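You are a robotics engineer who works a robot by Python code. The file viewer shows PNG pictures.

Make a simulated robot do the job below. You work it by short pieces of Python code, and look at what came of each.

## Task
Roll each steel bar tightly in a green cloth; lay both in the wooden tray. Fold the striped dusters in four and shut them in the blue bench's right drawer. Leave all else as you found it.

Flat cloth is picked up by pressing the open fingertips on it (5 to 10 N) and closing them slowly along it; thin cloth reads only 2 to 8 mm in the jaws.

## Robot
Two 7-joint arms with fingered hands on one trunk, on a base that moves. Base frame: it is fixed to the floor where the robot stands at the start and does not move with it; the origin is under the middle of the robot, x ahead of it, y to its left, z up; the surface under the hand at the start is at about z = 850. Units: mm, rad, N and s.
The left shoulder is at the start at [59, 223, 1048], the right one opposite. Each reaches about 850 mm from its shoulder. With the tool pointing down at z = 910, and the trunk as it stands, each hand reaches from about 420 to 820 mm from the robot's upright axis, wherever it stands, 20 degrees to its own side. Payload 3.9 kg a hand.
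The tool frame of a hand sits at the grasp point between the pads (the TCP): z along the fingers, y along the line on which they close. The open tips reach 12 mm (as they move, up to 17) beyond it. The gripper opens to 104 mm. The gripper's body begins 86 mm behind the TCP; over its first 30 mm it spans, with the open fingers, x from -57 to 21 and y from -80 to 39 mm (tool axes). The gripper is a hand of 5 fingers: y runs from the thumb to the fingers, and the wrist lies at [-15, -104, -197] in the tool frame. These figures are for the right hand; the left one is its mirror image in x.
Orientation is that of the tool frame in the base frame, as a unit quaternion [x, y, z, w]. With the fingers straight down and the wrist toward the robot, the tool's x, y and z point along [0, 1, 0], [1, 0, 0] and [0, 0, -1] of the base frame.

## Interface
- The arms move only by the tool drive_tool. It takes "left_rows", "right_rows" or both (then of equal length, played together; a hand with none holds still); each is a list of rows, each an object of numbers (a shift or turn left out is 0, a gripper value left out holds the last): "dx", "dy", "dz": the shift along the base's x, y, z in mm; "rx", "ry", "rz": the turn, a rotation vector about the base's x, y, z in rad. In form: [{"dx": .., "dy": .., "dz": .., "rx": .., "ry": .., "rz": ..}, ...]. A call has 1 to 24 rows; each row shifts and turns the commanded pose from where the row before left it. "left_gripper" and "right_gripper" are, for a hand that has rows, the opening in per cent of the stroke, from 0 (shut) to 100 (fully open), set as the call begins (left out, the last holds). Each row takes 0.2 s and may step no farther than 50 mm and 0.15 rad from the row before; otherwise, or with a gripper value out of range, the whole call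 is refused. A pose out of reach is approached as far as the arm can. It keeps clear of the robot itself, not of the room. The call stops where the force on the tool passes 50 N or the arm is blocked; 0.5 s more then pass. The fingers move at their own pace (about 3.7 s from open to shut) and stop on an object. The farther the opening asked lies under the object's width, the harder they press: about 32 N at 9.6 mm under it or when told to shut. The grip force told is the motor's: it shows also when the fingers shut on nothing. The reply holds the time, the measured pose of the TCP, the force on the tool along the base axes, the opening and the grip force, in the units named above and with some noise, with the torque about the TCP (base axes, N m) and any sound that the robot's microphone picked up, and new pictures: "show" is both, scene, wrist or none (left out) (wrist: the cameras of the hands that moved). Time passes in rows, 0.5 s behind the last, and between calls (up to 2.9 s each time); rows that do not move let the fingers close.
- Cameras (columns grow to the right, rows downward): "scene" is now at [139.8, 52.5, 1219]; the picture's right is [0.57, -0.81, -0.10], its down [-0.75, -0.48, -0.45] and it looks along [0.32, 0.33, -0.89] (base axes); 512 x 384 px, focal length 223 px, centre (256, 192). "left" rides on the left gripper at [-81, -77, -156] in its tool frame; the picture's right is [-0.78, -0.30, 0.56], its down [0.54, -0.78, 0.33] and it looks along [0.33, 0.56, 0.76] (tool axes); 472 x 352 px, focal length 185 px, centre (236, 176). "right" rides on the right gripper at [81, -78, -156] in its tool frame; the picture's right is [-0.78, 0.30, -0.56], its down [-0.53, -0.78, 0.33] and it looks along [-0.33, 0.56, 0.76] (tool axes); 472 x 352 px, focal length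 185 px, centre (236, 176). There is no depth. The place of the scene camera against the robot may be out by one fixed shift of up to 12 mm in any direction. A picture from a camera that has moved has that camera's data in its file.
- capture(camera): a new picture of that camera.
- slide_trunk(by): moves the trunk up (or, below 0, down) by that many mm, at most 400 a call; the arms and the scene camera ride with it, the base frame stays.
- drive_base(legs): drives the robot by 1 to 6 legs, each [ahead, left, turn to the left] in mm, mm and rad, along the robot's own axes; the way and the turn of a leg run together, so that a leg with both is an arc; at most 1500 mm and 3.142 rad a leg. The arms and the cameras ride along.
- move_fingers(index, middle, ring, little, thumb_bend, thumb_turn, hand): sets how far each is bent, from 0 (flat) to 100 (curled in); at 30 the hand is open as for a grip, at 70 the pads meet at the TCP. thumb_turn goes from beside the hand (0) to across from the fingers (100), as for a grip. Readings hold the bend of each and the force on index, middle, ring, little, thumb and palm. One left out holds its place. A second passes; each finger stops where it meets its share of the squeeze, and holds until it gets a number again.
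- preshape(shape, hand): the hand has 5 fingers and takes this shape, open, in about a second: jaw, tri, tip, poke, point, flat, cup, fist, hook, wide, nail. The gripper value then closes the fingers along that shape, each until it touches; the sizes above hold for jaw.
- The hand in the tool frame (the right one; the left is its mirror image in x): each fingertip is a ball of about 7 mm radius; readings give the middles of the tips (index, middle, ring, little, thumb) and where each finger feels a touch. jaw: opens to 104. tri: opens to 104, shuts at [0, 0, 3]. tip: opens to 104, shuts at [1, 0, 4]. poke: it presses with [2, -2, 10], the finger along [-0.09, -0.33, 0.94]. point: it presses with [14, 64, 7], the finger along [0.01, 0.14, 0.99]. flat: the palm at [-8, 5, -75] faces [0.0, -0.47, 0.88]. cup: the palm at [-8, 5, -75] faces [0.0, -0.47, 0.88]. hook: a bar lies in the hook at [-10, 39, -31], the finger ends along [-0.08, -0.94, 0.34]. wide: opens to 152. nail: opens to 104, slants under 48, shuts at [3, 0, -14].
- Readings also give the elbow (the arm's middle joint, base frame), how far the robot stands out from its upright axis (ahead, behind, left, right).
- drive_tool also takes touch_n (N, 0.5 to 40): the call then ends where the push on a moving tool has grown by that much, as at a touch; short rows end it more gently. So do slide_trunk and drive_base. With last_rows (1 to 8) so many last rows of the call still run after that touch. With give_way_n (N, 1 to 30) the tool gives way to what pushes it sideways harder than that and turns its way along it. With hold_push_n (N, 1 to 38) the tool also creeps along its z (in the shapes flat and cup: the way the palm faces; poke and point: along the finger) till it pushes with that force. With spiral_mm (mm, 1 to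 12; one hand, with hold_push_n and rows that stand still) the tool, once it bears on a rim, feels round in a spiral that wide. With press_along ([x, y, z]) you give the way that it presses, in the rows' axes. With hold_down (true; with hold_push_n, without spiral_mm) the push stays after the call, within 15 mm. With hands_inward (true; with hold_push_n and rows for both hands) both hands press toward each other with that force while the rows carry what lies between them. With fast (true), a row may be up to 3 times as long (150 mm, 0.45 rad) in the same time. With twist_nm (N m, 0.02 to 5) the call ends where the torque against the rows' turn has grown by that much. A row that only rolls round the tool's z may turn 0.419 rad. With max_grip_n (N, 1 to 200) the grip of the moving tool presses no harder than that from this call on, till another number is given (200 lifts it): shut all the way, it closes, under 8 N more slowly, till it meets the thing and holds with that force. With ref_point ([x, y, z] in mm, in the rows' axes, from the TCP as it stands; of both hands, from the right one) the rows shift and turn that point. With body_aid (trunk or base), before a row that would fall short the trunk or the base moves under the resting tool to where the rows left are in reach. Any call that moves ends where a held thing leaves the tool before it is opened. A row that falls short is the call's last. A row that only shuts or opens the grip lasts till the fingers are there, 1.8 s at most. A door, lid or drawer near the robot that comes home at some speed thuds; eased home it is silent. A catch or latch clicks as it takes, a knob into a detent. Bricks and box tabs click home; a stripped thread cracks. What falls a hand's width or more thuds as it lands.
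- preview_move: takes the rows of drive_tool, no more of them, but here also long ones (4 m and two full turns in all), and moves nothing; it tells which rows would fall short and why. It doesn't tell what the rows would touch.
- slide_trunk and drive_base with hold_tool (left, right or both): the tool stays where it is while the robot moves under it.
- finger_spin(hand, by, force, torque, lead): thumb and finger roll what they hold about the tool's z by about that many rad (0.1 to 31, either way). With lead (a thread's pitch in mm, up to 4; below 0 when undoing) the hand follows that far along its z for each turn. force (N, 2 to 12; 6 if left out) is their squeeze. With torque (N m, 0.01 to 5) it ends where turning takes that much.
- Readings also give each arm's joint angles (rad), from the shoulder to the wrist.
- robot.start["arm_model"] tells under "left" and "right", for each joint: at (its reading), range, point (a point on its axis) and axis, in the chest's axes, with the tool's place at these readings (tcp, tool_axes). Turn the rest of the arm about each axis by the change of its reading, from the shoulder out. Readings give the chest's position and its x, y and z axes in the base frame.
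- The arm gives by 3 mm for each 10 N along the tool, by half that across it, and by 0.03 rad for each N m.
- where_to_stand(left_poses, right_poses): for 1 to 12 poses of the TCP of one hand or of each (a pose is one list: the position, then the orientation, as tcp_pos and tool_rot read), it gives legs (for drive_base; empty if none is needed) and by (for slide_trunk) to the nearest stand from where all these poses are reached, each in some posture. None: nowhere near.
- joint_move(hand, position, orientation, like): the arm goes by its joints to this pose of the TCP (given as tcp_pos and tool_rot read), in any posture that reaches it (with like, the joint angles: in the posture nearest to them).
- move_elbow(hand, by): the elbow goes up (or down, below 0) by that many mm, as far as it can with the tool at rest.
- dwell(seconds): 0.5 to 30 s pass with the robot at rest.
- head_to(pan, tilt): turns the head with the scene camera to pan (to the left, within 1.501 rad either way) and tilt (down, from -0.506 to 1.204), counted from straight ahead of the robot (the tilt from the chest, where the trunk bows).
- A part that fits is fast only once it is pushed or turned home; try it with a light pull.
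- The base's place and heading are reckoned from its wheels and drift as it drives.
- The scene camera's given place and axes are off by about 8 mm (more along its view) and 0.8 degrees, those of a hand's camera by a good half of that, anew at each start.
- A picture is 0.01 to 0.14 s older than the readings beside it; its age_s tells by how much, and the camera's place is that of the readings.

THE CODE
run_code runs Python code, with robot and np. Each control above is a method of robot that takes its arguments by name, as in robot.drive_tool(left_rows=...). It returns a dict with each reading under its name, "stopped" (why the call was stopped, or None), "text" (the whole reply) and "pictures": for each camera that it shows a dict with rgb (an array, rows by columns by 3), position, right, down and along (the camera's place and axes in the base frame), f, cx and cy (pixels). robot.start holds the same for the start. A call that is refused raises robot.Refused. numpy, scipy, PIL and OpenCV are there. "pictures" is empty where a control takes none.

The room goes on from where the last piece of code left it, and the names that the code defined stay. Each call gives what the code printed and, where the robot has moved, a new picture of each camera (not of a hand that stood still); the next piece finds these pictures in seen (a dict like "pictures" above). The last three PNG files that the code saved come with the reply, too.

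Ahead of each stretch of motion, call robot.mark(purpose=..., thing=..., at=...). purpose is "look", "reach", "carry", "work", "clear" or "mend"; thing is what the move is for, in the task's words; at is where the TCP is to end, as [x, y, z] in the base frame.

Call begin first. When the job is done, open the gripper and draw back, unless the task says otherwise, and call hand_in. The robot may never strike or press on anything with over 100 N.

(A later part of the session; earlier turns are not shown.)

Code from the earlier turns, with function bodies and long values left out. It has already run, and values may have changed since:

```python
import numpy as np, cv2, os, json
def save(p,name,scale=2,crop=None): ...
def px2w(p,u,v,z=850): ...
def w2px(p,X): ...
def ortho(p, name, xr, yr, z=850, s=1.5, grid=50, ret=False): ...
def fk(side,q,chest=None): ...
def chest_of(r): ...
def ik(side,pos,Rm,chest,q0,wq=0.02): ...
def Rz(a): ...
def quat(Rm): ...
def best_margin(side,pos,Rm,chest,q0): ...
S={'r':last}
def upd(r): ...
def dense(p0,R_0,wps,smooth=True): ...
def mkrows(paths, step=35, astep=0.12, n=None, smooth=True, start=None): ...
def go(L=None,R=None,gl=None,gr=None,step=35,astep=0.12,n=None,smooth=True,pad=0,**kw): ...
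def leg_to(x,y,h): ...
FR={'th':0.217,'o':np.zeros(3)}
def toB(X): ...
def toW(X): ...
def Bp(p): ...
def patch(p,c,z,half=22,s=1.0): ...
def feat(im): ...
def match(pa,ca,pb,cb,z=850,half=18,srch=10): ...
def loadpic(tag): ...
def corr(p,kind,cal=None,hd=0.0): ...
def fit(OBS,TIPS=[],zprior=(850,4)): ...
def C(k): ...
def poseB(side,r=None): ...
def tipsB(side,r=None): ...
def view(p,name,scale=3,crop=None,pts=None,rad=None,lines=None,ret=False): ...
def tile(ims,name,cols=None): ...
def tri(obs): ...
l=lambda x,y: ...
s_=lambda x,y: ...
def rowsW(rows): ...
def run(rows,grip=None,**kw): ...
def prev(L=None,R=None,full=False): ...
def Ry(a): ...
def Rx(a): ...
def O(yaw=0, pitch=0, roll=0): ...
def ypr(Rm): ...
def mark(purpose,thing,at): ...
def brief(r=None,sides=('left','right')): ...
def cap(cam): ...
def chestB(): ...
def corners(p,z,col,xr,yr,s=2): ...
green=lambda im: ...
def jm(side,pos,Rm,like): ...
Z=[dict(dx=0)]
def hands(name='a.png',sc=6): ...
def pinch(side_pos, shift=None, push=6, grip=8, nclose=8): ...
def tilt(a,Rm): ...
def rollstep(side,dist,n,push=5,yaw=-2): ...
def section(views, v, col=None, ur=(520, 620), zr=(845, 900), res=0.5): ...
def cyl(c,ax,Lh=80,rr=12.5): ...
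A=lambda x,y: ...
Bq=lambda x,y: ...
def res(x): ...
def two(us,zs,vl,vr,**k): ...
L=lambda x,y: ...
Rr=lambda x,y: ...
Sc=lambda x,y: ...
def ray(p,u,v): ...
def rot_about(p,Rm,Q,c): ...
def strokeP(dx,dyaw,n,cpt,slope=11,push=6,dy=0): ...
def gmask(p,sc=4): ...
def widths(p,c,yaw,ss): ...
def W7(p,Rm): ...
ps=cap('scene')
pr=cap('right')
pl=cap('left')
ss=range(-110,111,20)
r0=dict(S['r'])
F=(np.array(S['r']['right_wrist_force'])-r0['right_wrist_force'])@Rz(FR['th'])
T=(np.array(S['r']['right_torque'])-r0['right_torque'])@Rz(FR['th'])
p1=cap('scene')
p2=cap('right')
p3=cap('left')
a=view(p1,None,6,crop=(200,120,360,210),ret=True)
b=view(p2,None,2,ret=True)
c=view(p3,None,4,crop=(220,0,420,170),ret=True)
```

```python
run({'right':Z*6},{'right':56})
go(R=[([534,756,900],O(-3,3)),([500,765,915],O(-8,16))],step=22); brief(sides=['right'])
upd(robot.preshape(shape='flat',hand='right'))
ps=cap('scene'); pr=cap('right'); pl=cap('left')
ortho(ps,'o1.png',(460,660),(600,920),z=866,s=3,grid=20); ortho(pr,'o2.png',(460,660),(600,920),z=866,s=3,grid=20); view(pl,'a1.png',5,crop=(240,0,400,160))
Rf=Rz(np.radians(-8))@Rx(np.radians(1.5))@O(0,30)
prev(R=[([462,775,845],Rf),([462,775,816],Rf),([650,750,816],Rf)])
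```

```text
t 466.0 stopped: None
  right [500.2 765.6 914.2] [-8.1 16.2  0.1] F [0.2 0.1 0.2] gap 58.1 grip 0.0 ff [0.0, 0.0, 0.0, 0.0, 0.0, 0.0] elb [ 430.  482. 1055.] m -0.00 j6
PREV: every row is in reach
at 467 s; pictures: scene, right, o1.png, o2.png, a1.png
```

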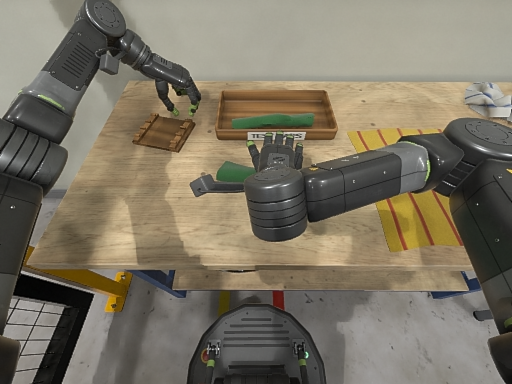

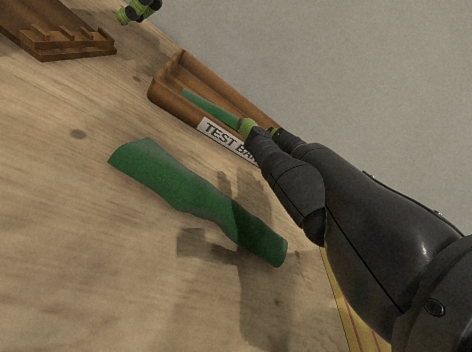

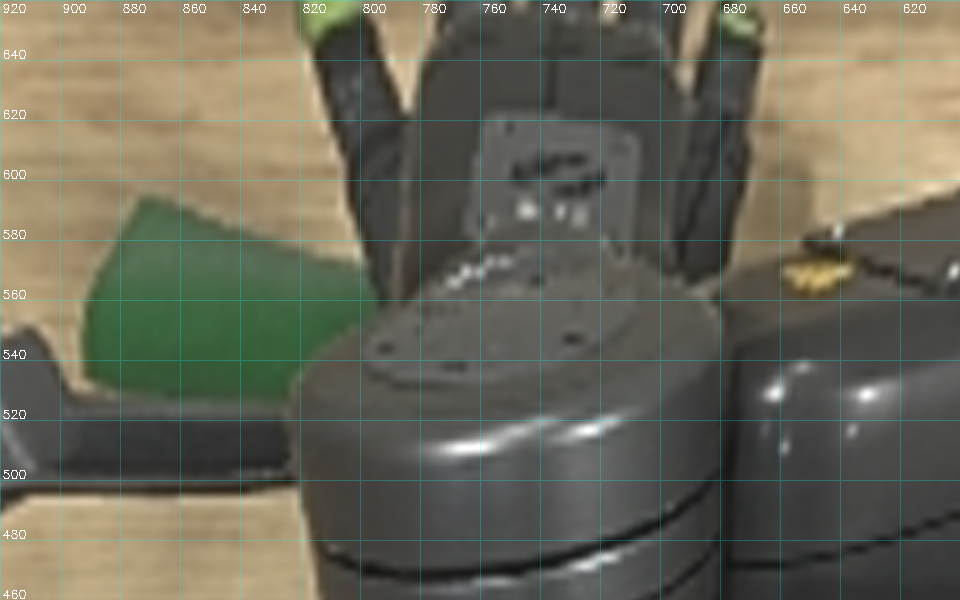

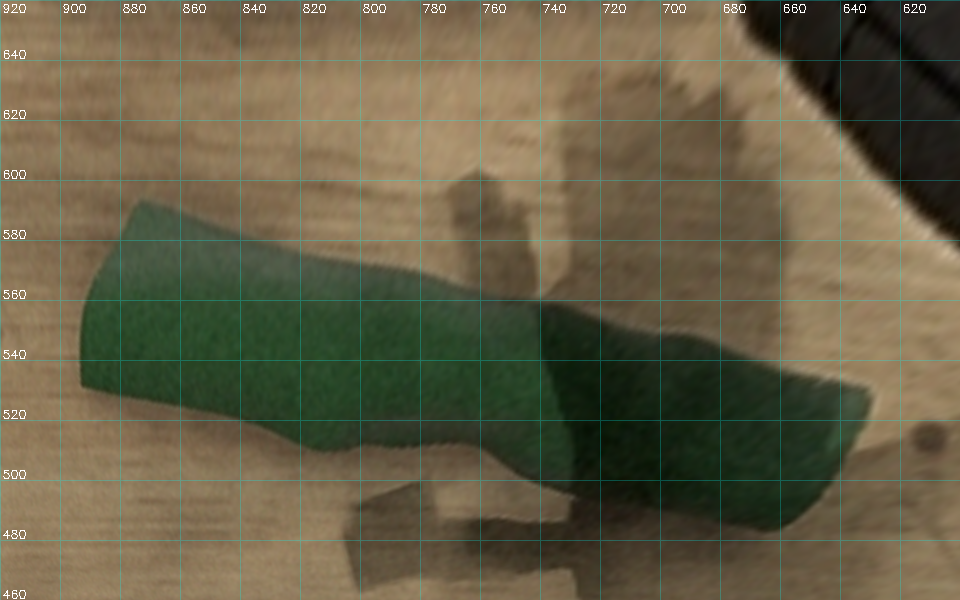

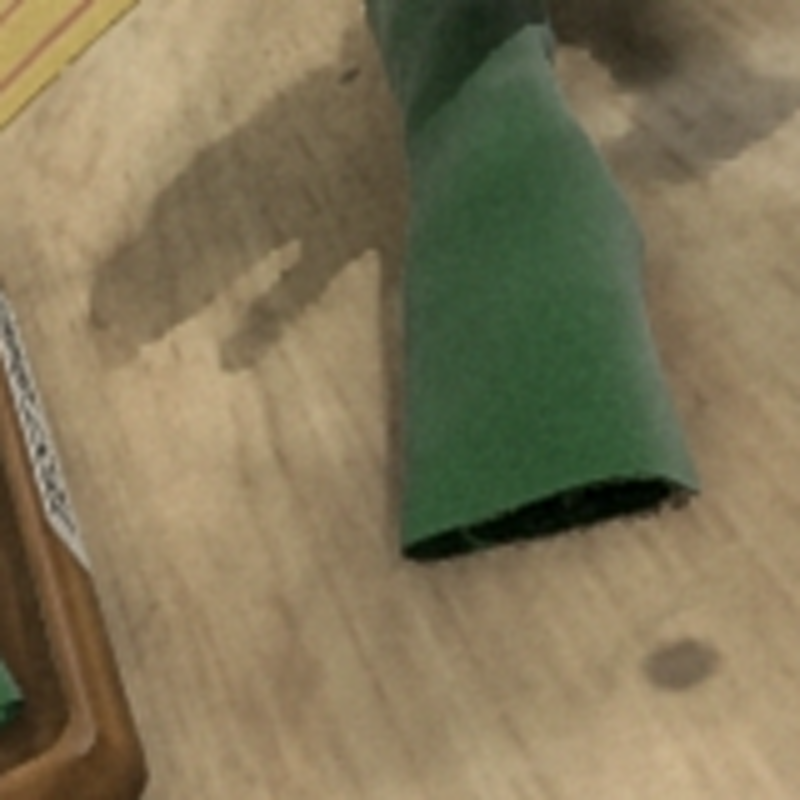

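```python
Rf=Rz(np.radians(-9))@Rx(np.radians(1.5))@O(0,29)
go(R=[([470,778,860],Rf),([466,779,828],Rf)],step=20); brief(sides=['right']); print(tipsB('right').round(1).tolist())
```

```text
t 468.4 stopped: None
  right [466.7 778.6 828.2] [-9.5 29.2  1.6] F [ 0.   0.2 -0.2] gap 0.0 grip 0.0 ff [0.0, 0.1, 0.0, 0.0, 0.1, 0.0] elb [ 446.  595. 1111.] m -0.00 j6
[[539.0, 778.2, 896.2], [546.6, 753.4, 896.4], [533.7, 733.4, 895.6], [506.0, 714.7, 896.7], [497.9, 812.3, 897.3]]
at 468 s; pictures: scene, right
```

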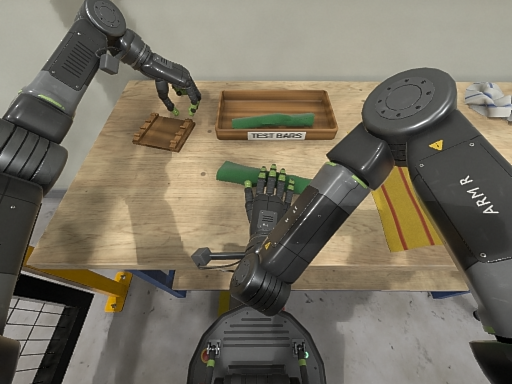

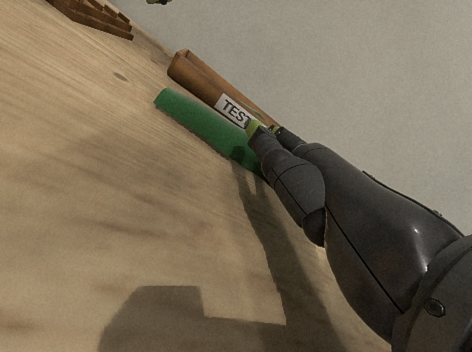

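```python
go(R=[([473,778,818],Rf)],step=6)
mark('work','second rolled bar',[655,755,822])
run({'right':Z*4},hold_push_n=6); brief(sides=['right'])
rollstep('right',60,6,push=6,yaw=-9)
a=view(cap('left'),None,4,crop=(200,0,400,170),ret=True); s1=ortho(cap('scene'),None,(460,700),(600,920),z=866,s=2.2,ret=True)
rollstep('right',50,5,push=6,yaw=-9)
c=view(cap('left'),None,4,crop=(200,0,400,170),ret=True); s2=ortho(cap('scene'),None,(460,700),(600,920),z=866,s=2.2,ret=True)
tile([a,c,s1,s2],'t.png',2)
```

```text
t 470.7 stopped: None
  right [472.8 778.9 811.2] [-10.1  29.6   1.5] F [0.5 0.1 3.9] gap 0.0 grip 0.1 ff [0.1, 0.0, 0.0, 0.0, 0.0, 0.0] elb [ 445.  596. 1099.] m 0.01 j6
t 472.7 stopped: None
  right [532.7 770.2 811.5] [-9.8 29.6  1.7] F [-0.3 -0.6  8.8] gap 95.9 grip 0.1 ff [0.0, 0.0, 0.0, 0.0, 0.0, 0.1] elb [ 446.  564. 1116.] m 0.21 j6
[[605.9, 768.3, 880.1], [612.0, 744.6, 880.2], [599.6, 723.9, 878.2], [564.6, 805.0, 882.0]] None
t 475.4 stopped: None
  right [581.1 762.7 813.8] [-10.1  29.2   2.4] F [-1.4  0.2  7.8] gap 95.9 grip 0.1 ff [0.0, 0.0, 0.0, 0.0, 0.0, 0.0] elb [ 445.  541. 1124.] m 0.30 j3
[[654.7, 760.0, 882.0], [660.8, 736.3, 881.8], [648.8, 715.4, 880.6], [613.2, 796.3, 884.2]] None
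at 477 s; pictures: scene, right, t.png
```

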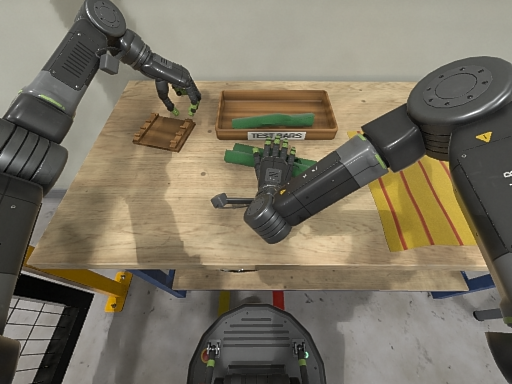

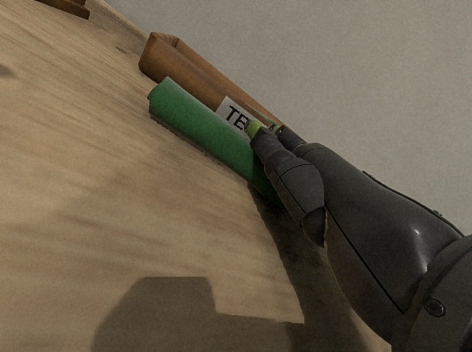

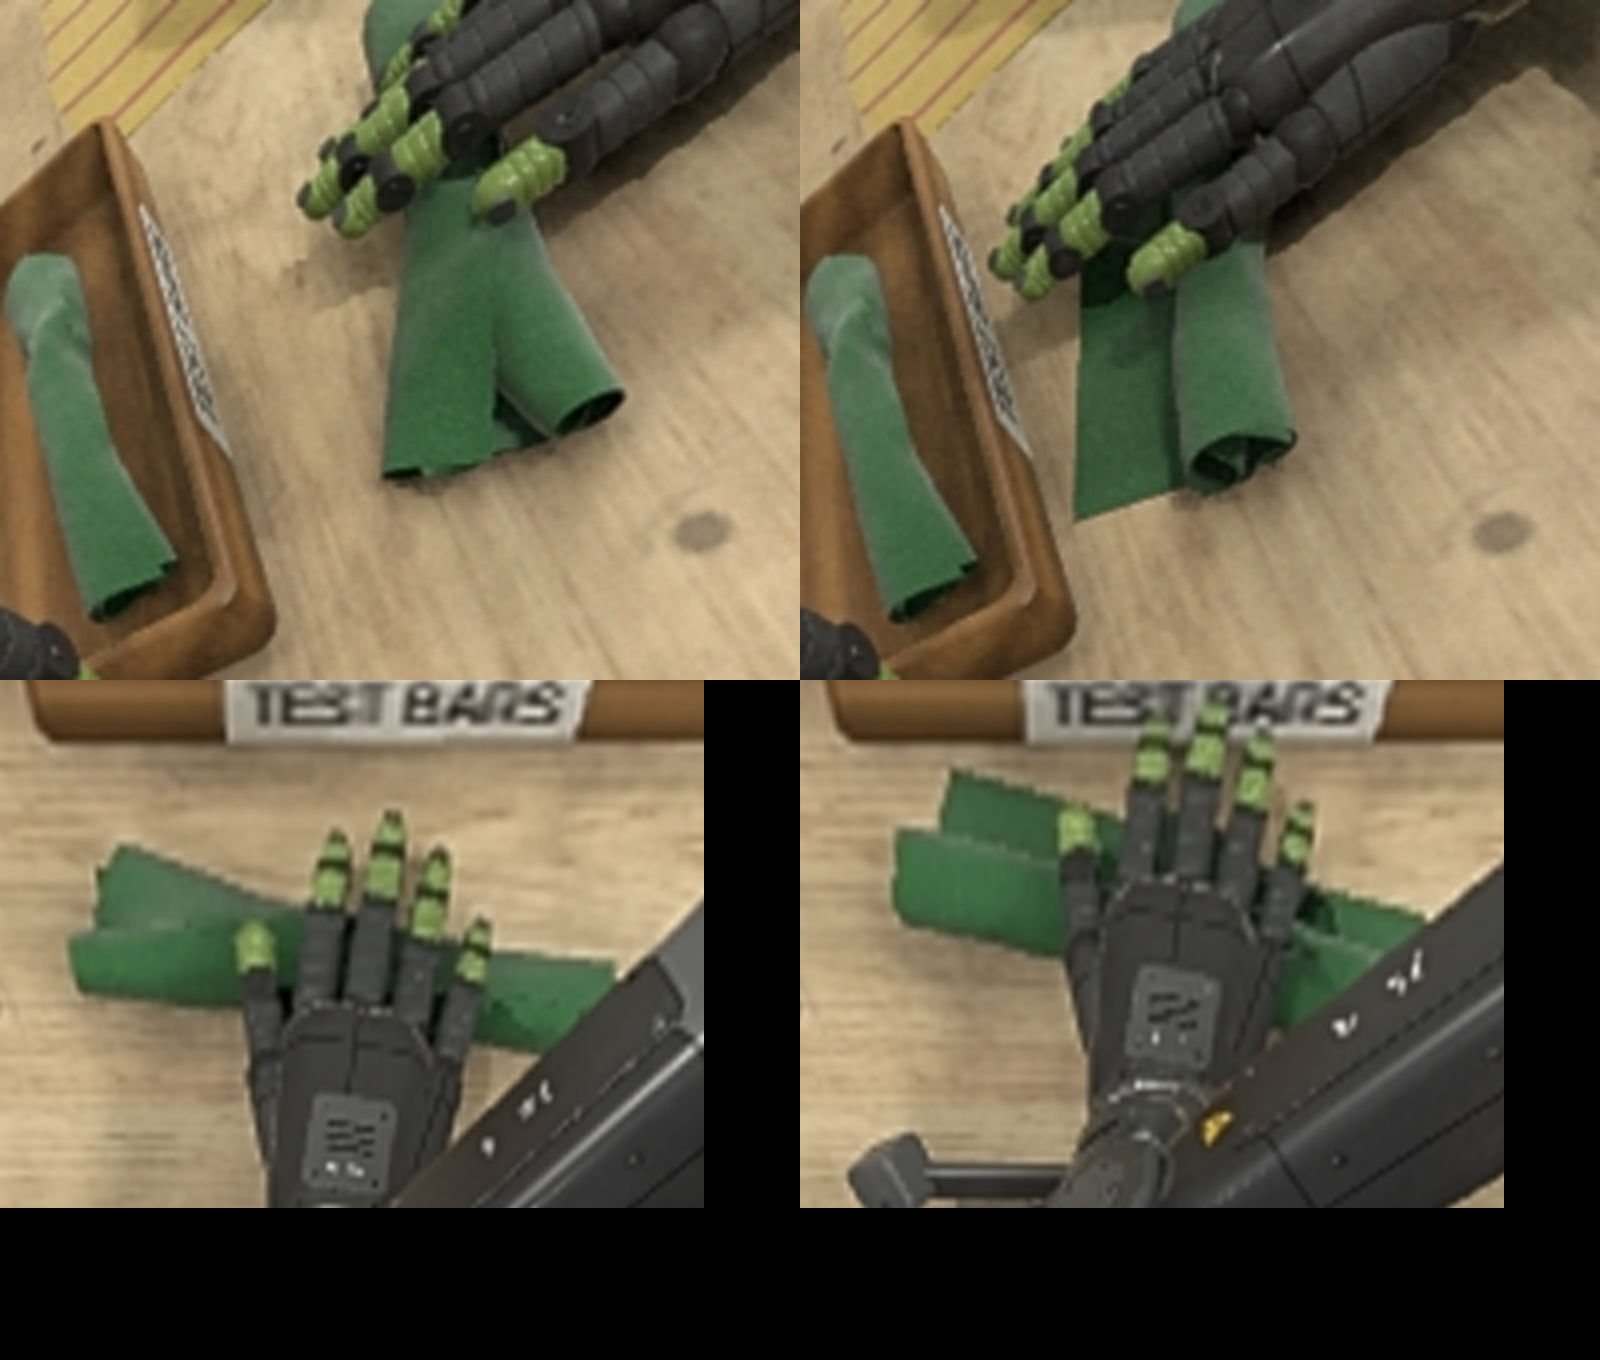

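```python
p,Rm=poseB('right',S['r'])
cpt=np.array([588,748,878.]); d=Rz(np.radians(-10))
p1,R1=rot_about(p,Rm,d@Ry(-np.radians(11))@d.T,cpt); p1=p1+d@[8,0,0]
go(R=[(p1,R1)],n=3,hold_push_n=6); brief(sides=['right']); print(tipsB('right').round(1).tolist())
strokeP(55,3,6,[590,748,878],slope=11,dy=-10)
a=view(cap('left'),None,4,crop=(170,0,370,170),ret=True); s1=ortho(cap('scene'),None,(500,740),(600,920),z=866,s=2.2,ret=True)
tile([a,s1,view(cap('right'),None,4,crop=(110,70,350,280),ret=True)],'t.png',2)
```

```text
t 477.6 stopped: None
  right [600.7 758.8 815.1] [-10.1  40.2   2. ] F [-1.7 -0.2  5.9] gap 95.9 grip 0.0 ff [0.0, 0.0, 0.0, 0.0, 0.5, 0.0] elb [ 447.  558. 1106.] m 0.22 j3
[[660.2, 758.7, 895.9], [666.1, 735.1, 897.7], [654.4, 714.1, 895.1], [625.8, 697.5, 889.8], [619.4, 795.2, 888.9]]
t 479.5 stopped: None
  right [654.8 749.1 821.7] [-6.8 40.   1.7] F [-1.  -0.2  3.9] gap 95.9 grip 0.0 ff [0.0, 0.0, 0.1, 0.1, 0.0, 0.1] elb [ 445.  535. 1118.] m 0.21 j3
[[714.6, 752.6, 902.2], [721.8, 729.4, 904.2], [711.3, 707.8, 901.6], [683.7, 689.6, 896.5], [671.5, 785.5, 894.2]]
at 479 s; pictures: scene, right, t.png
```

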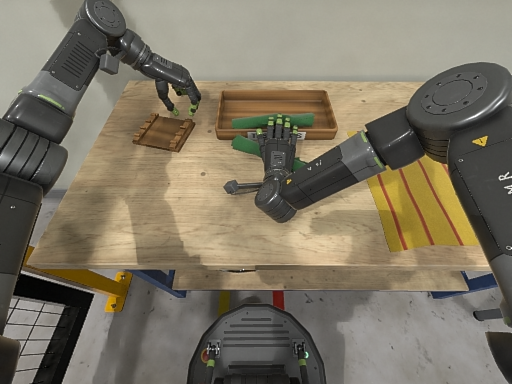

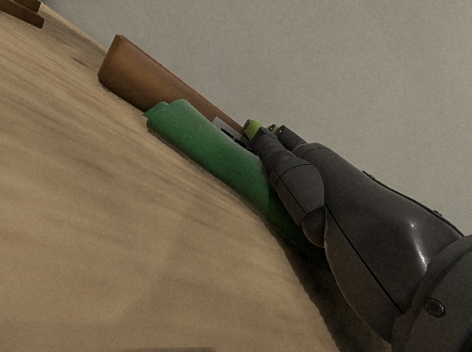

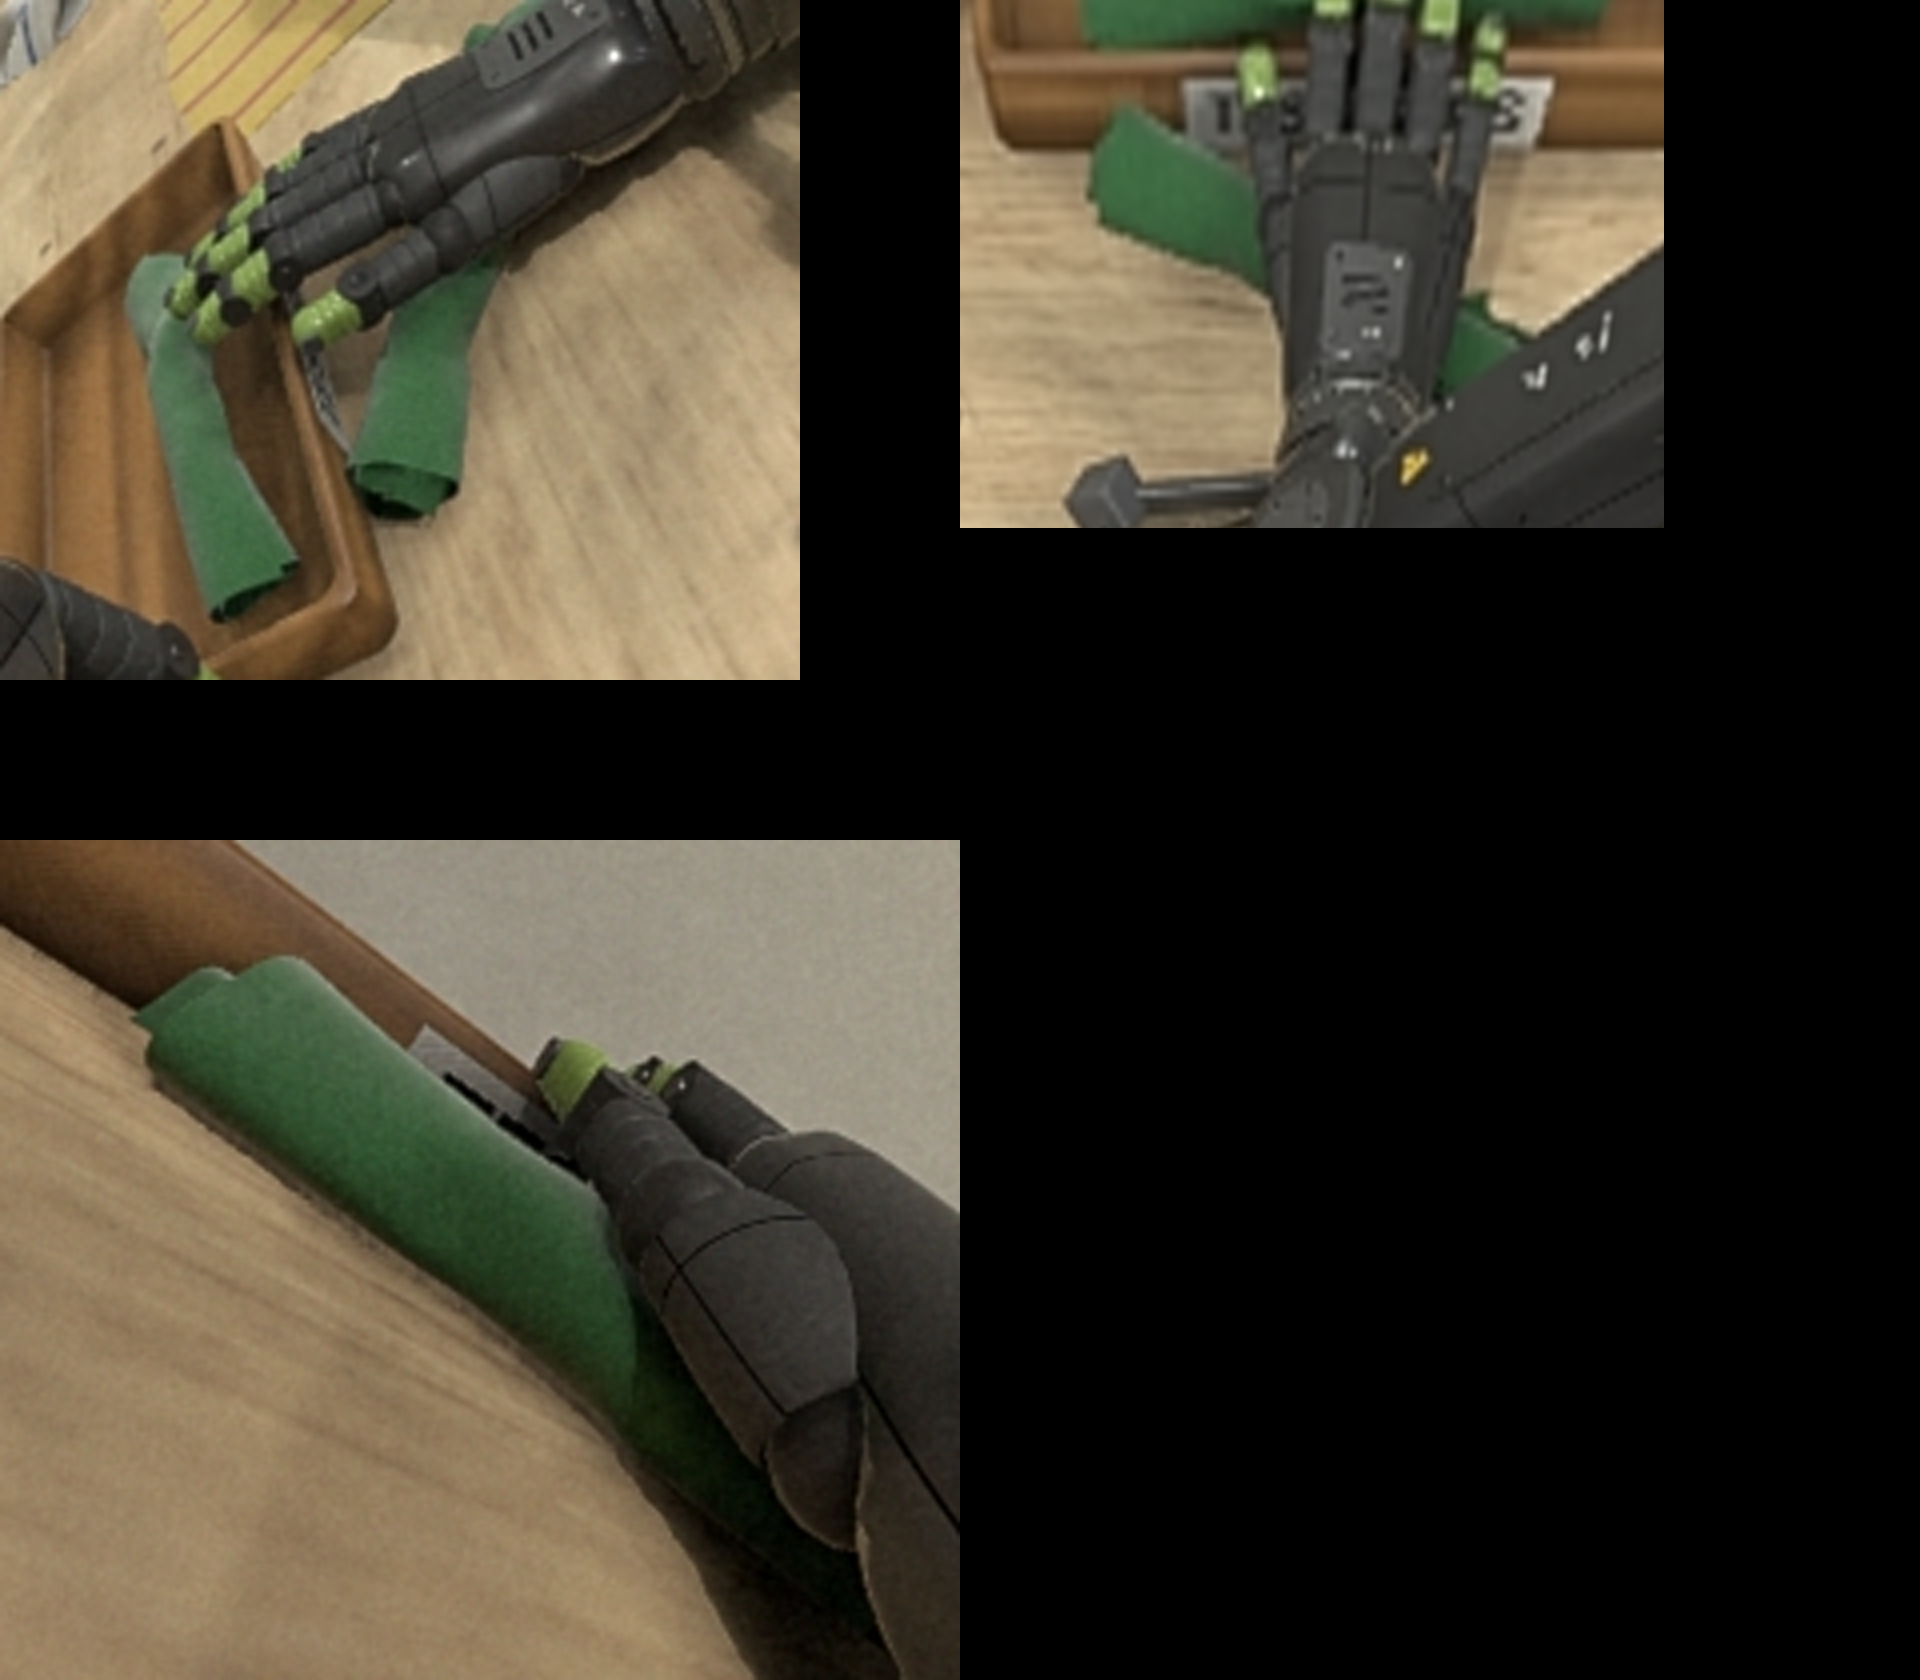

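```python
p,Rm=poseB('right',S['r'])
cpt=np.array([615,750,878.]); d=Rz(np.radians(-7))
p1,R1=rot_about(p,Rm,d@Rx(np.radians(5))@d.T,cpt); p1=p1+[8,-5,1]
p2=p1+[26,-14,3]
go(R=[(p1,R1),(p2,R1)],n=6,hold_push_n=6); brief(sides=['right']); print(tipsB('right').round(1).tolist())
a=view(cap('left'),None,4,crop=(170,0,370,170),ret=True); s1=ortho(cap('scene'),None,(500,740),(600,920),z=866,s=2.2,ret=True)
tile([a,s1,view(cap('right'),None,4,crop=(110,70,350,280),ret=True)],'t.png',2)
```

```text
t 481.2 stopped: None
  right [689.5 735.3 826.9] [-11.   39.5   7.9] F [0.  1.  3.2] gap 95.9 grip 0.0 ff [0.0, 0.0, 0.0, 0.0, 0.6, 0.0] elb [ 442.  512. 1116.] m 0.24 j3
[[748.9, 731.9, 907.7], [755.9, 708.5, 907.7], [745.4, 687.2, 903.3], [718.0, 669.0, 895.4], [706.5, 768.9, 902.8]]
at 483 s; pictures: scene, right, t.png
```

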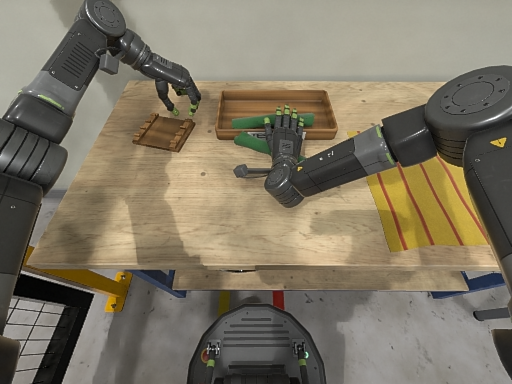

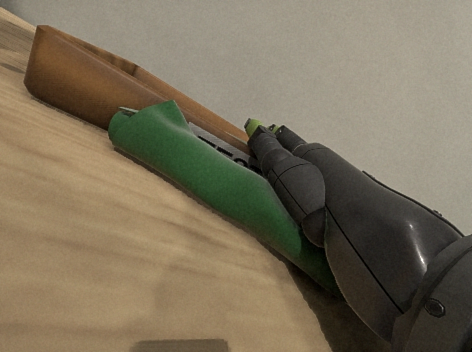

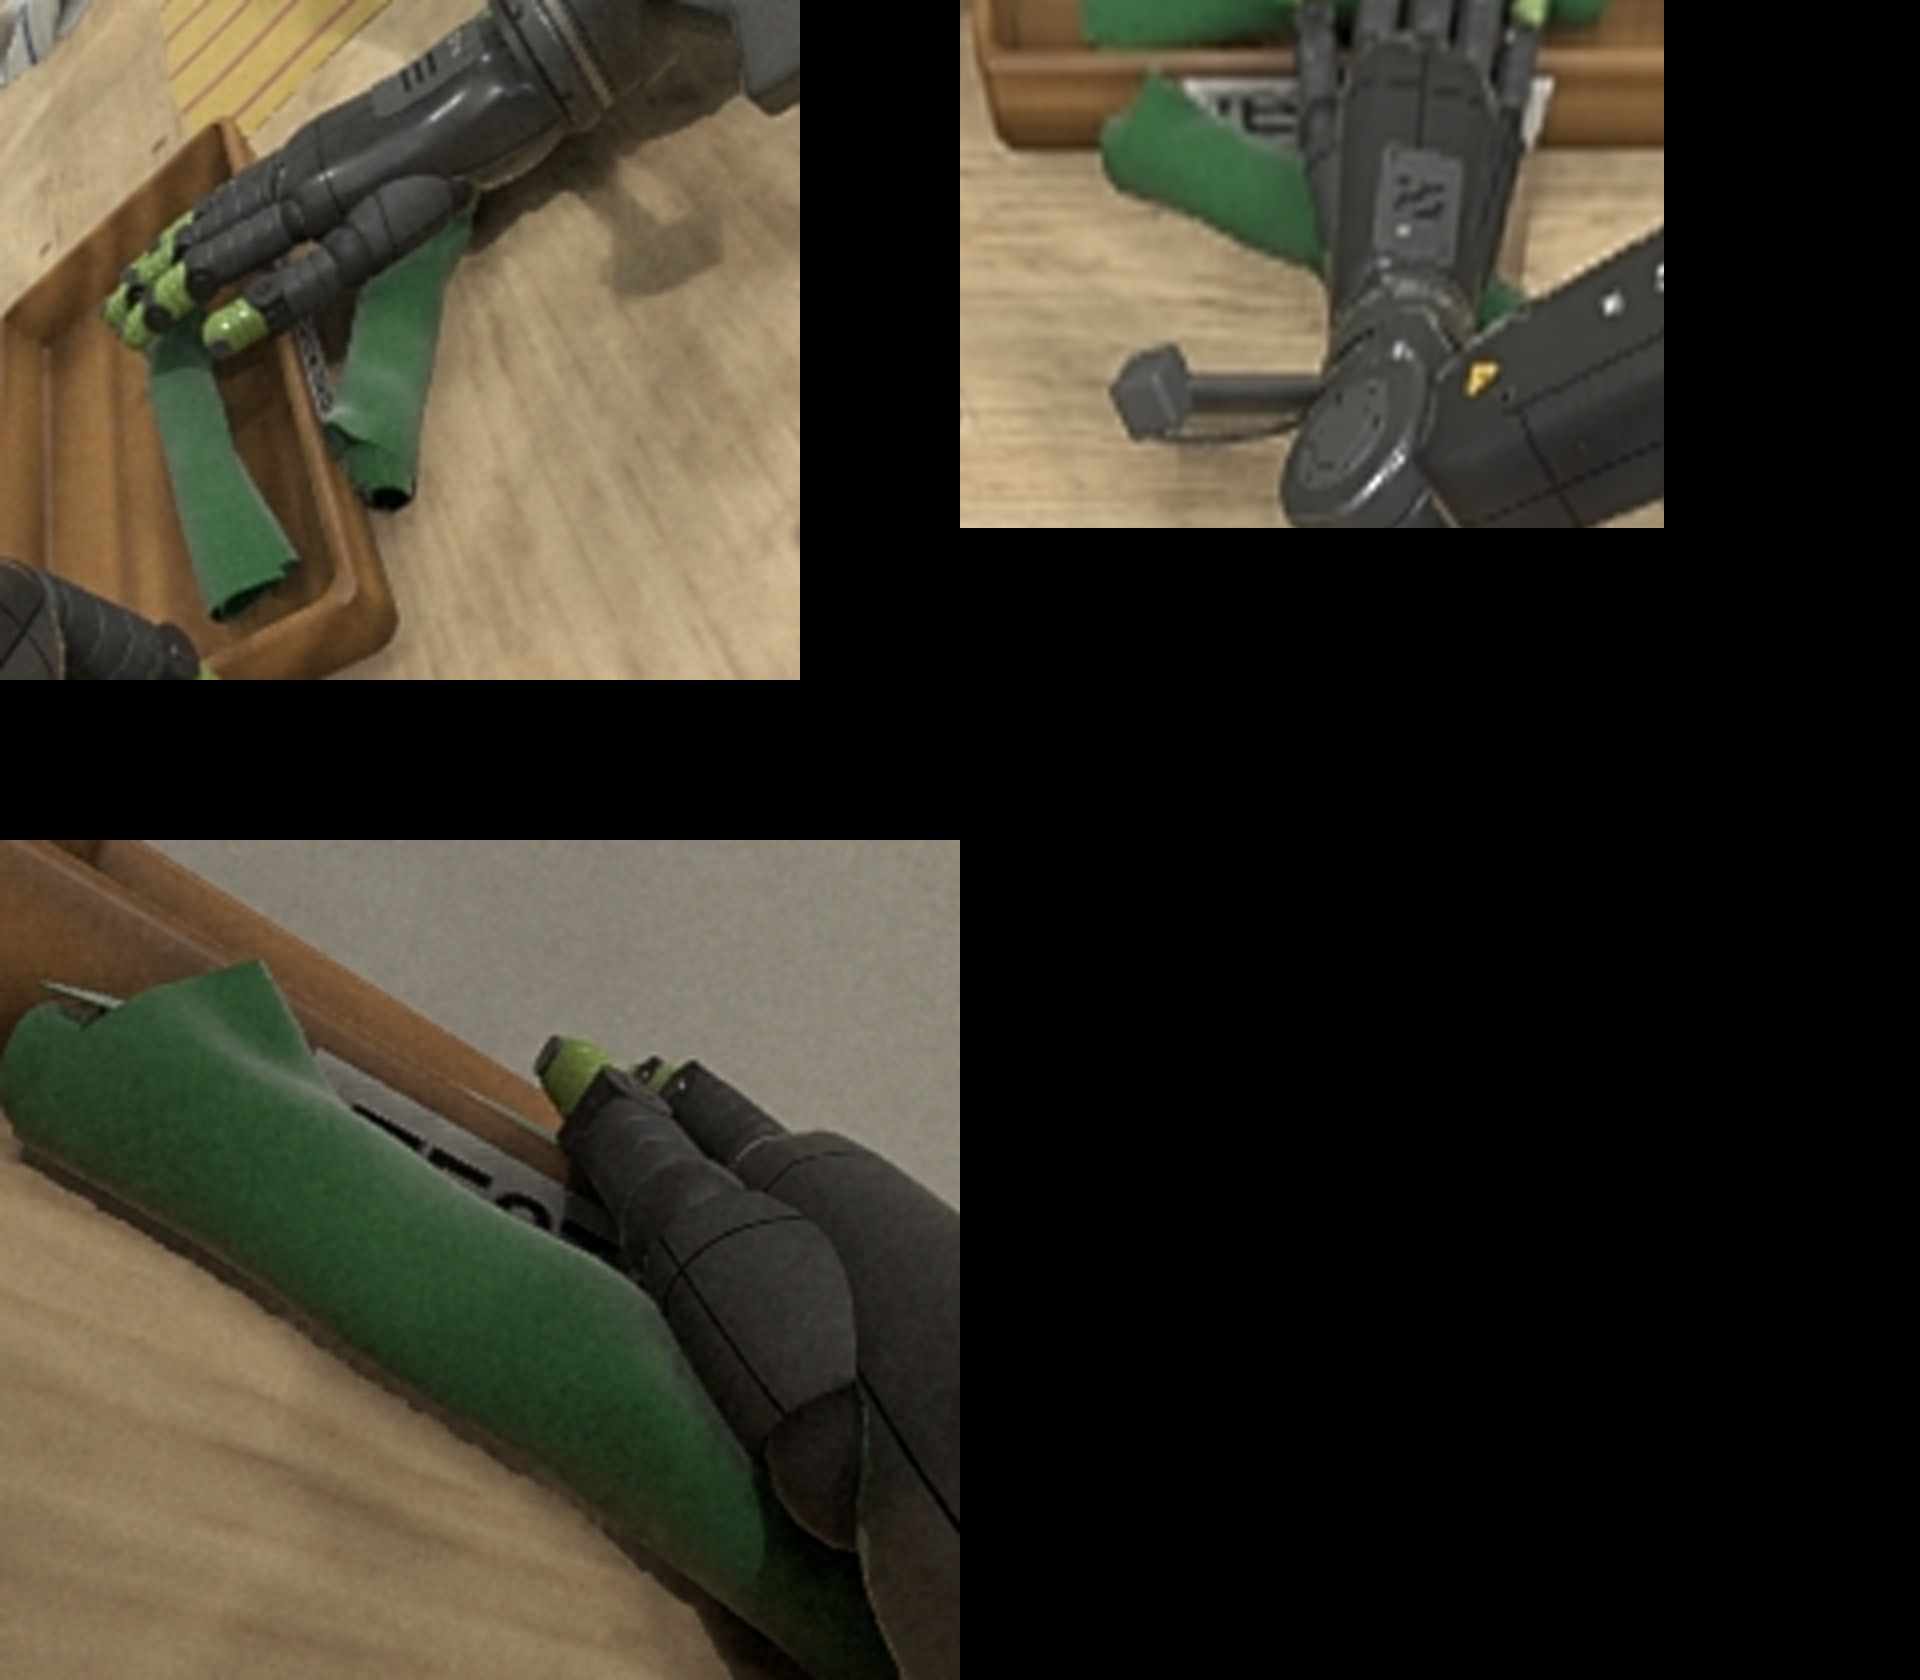

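```python
mark('clear','second rolled bar',[625,735,930])
p,Rm=poseB('right',S['r'])
go(R=[(p+[0,0,14],Rm)],n=3)
go(R=[([665,735,895],O(-14,25)),([622,732,935],O(-20,5))],step=25); brief(sides=['right'])
pl=cap('left'); ps=cap('scene'); pr=cap('right')
ortho(ps,'o1.png',(520,740),(600,920),z=866,s=3,grid=20); ortho(pr,'o2.png',(520,740),(600,920),z=866,s=3,grid=20); view(pl,'a1.png',6,crop=(220,0,370,150))
ss=range(-110,111,20)
for n,p in (('scene',ps),('right',pr),('left',pl)): print(n,widths(p,[626,745,866],-28,ss))
```

```text
t 486.0 stopped: None
  right [621.6 731.9 936.3] [-20.2   4.8   0.2] F [0. 0. 0.] gap 95.9 grip 0.0 ff [0.1, 0.1, 0.1, 0.1, 0.1, 0.1] elb [ 422.  473. 1192.] m 0.52 j6
scene [(29, 1), (29, 0), (30, -1), (30, -2), (30, -1), (34, 1), (34, 3), (34, 4), (34, 3), (36, 3), (38, 1), (39, -1)]
right [(28, -3), (34, 0), (31, -2), (32, -3), (30, -3), (36, -2), (35, 2), (34, 2), (34, 0), (35, 0), (36, -2), (26, -9)]
left [(26, -2), (32, 1), (30, -2), (30, -2), (30, -1), (35, 1), (33, 3), (33, 3), (32, 2), (32, 2), (38, 0), (25, -8)]
at 486 s; pictures: scene, right, o1.png, o2.png, a1.png
```

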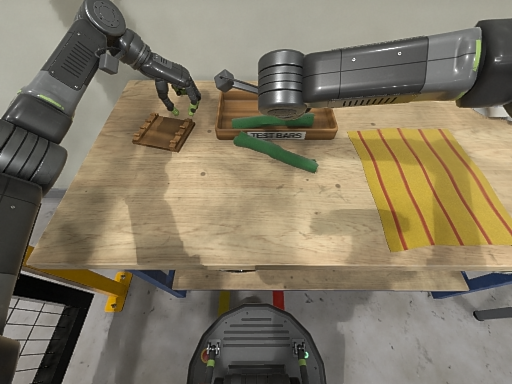

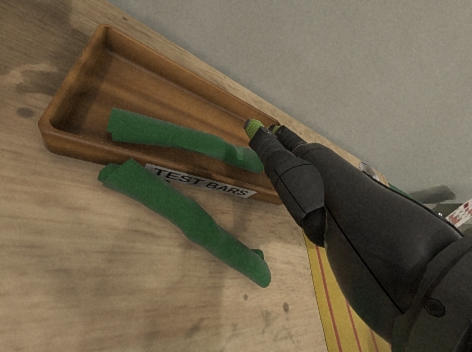

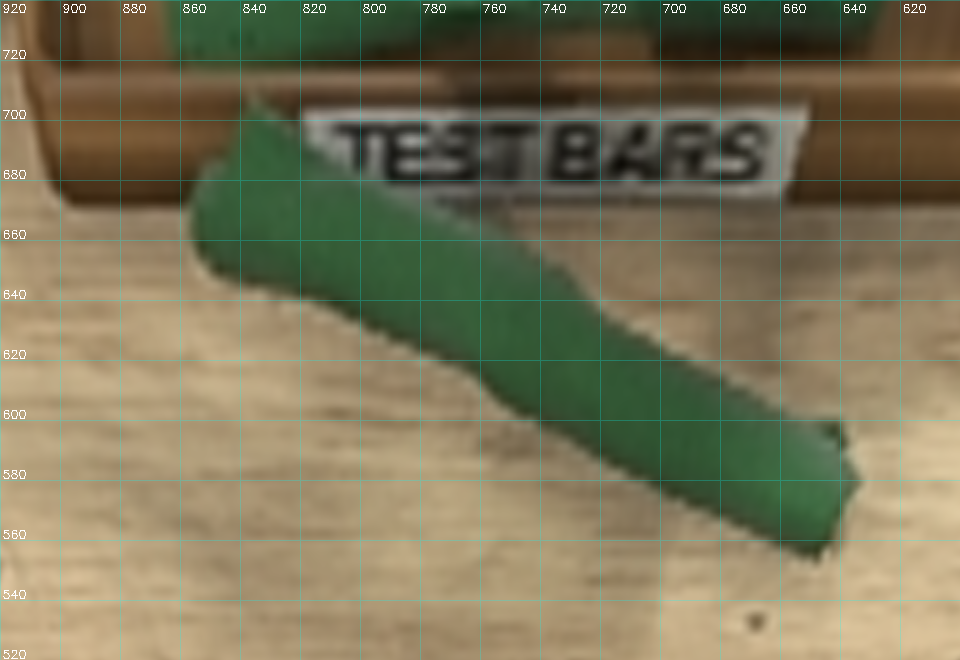

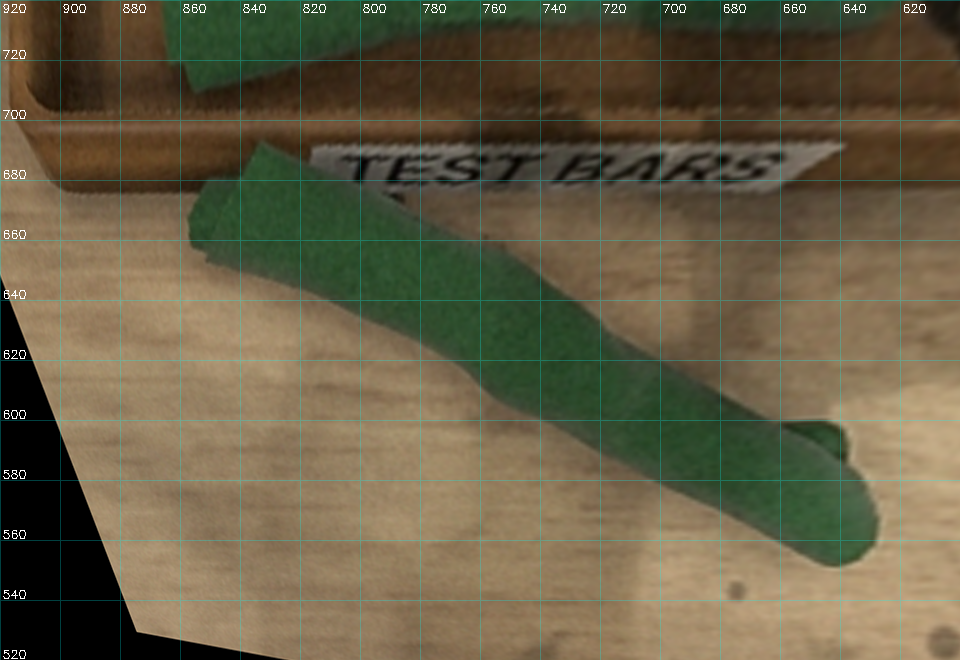

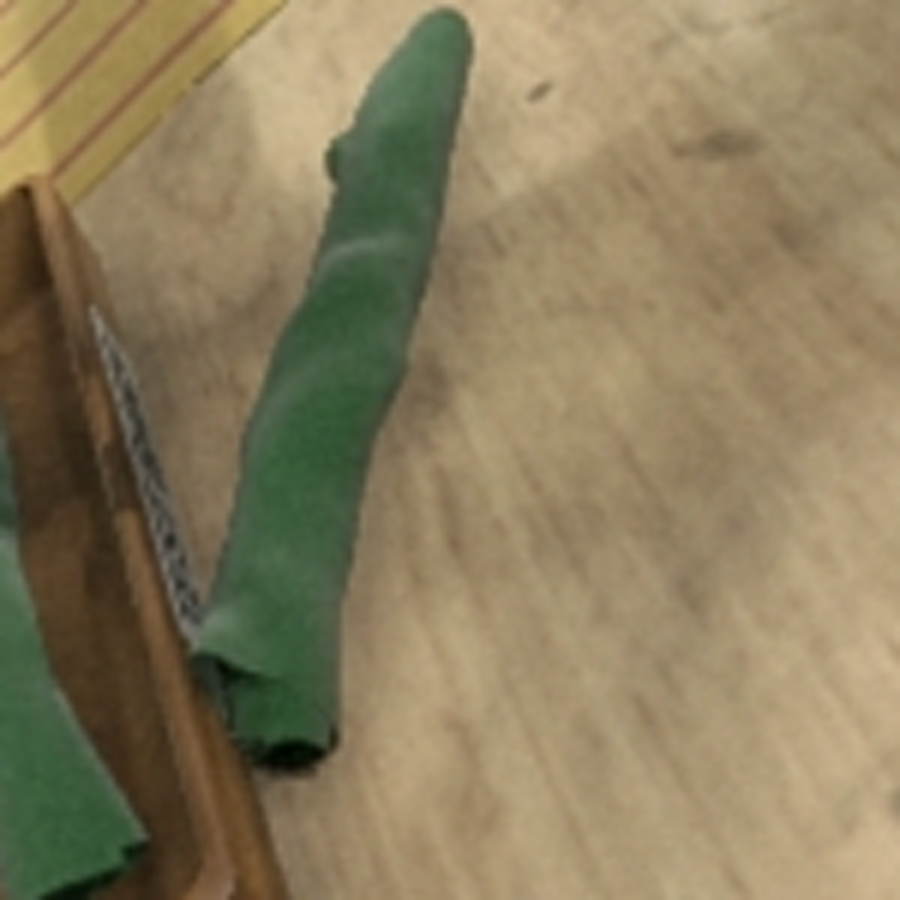

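```python
mark('reach','second rolled bar',[624,735,862.5])
upd(robot.preshape(shape='jaw',hand='right'))
go(R=[([624,735,895],O(-20,0))],gr=50,step=10,pad=2)
go(R=[([624,735,862.5],O(-20,0))],step=12,pad=1); brief(sides=['right'])
r0=dict(S['r'])
run({'right':Z*8},{'right':0},max_grip_n=14); brief(sides=['right']); print(S['r']['right_fingertips'])
mark('carry','second rolled bar',[815,720,876])
go(R=[([622,735,868],O(-20,0)),([612,735,880],O(-14,0))],step=5,pad=2); brief(sides=['right'])
F=(np.array(S['r']['right_wrist_force'])-r0['right_wrist_force'])@Rz(FR['th']); T=(np.array(S['r']['right_torque'])-r0['right_torque'])@Rz(FR['th'])
print('F',F,'T',T, 'dv',T[0]/F[2]*1000,'du',-T[1]/F[2]*1000)
p1=cap('scene'); p2=cap('right'); p3=cap('left')
a=view(p1,None,6,crop=(200,110,360,200),ret=True); b=view(p2,None,2,ret=True); c=view(p3,None,4,crop=(180,0,380,170),ret=True)
tile([a,b,c],'t.png',2)
```

```text
t 489.8 stopped: None
  right [623.5 735.1 862.9] [-19.7   0.   -0.2] F [0.1 0.3 0.2] gap 51.3 grip 0.1 ff [0.0, 0.1, 0.0, 0.0, 0.0, 0.0] elb [ 431.  479. 1152.] m 0.62 j6
t 493.6 stopped: None
  right [623.6 734.4 862.7] [-19.7   0.   -0.2] F [ 0.2 -0.7  0.3] gap 12.6 grip 14.2 ff [0.6, 4.6, 0.3, 0.1, 0.0, 0.0] elb [ 431.  479. 1152.] m 0.62 j6
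[[5.3, 15.9, 4.1], [-10.8, 10.7, 4.5], [-27.8, 7.9, 0.9], [-42.9, 5.1, -11.9], [1.9, -25.3, 3.8]]
t 495.3 stopped: None
  right [612.2 735.4 879.8] [-14.1  -0.2  -0. ] F [ 0.   0.2 -6.2] gap 12.6 grip 14.3 ff [0.6, 0.5, 0.3, 0.1, 0.0, 0.1] elb [ 425.  465. 1165.] m 0.65 j6
F [-0.0215301  -0.09765477 -6.4       ] T [ 0.03375632 -0.07912339  0.01      ] dv -5.274425088703137 du -12.363029664433347
at 497 s; pictures: scene, right, t.png
```

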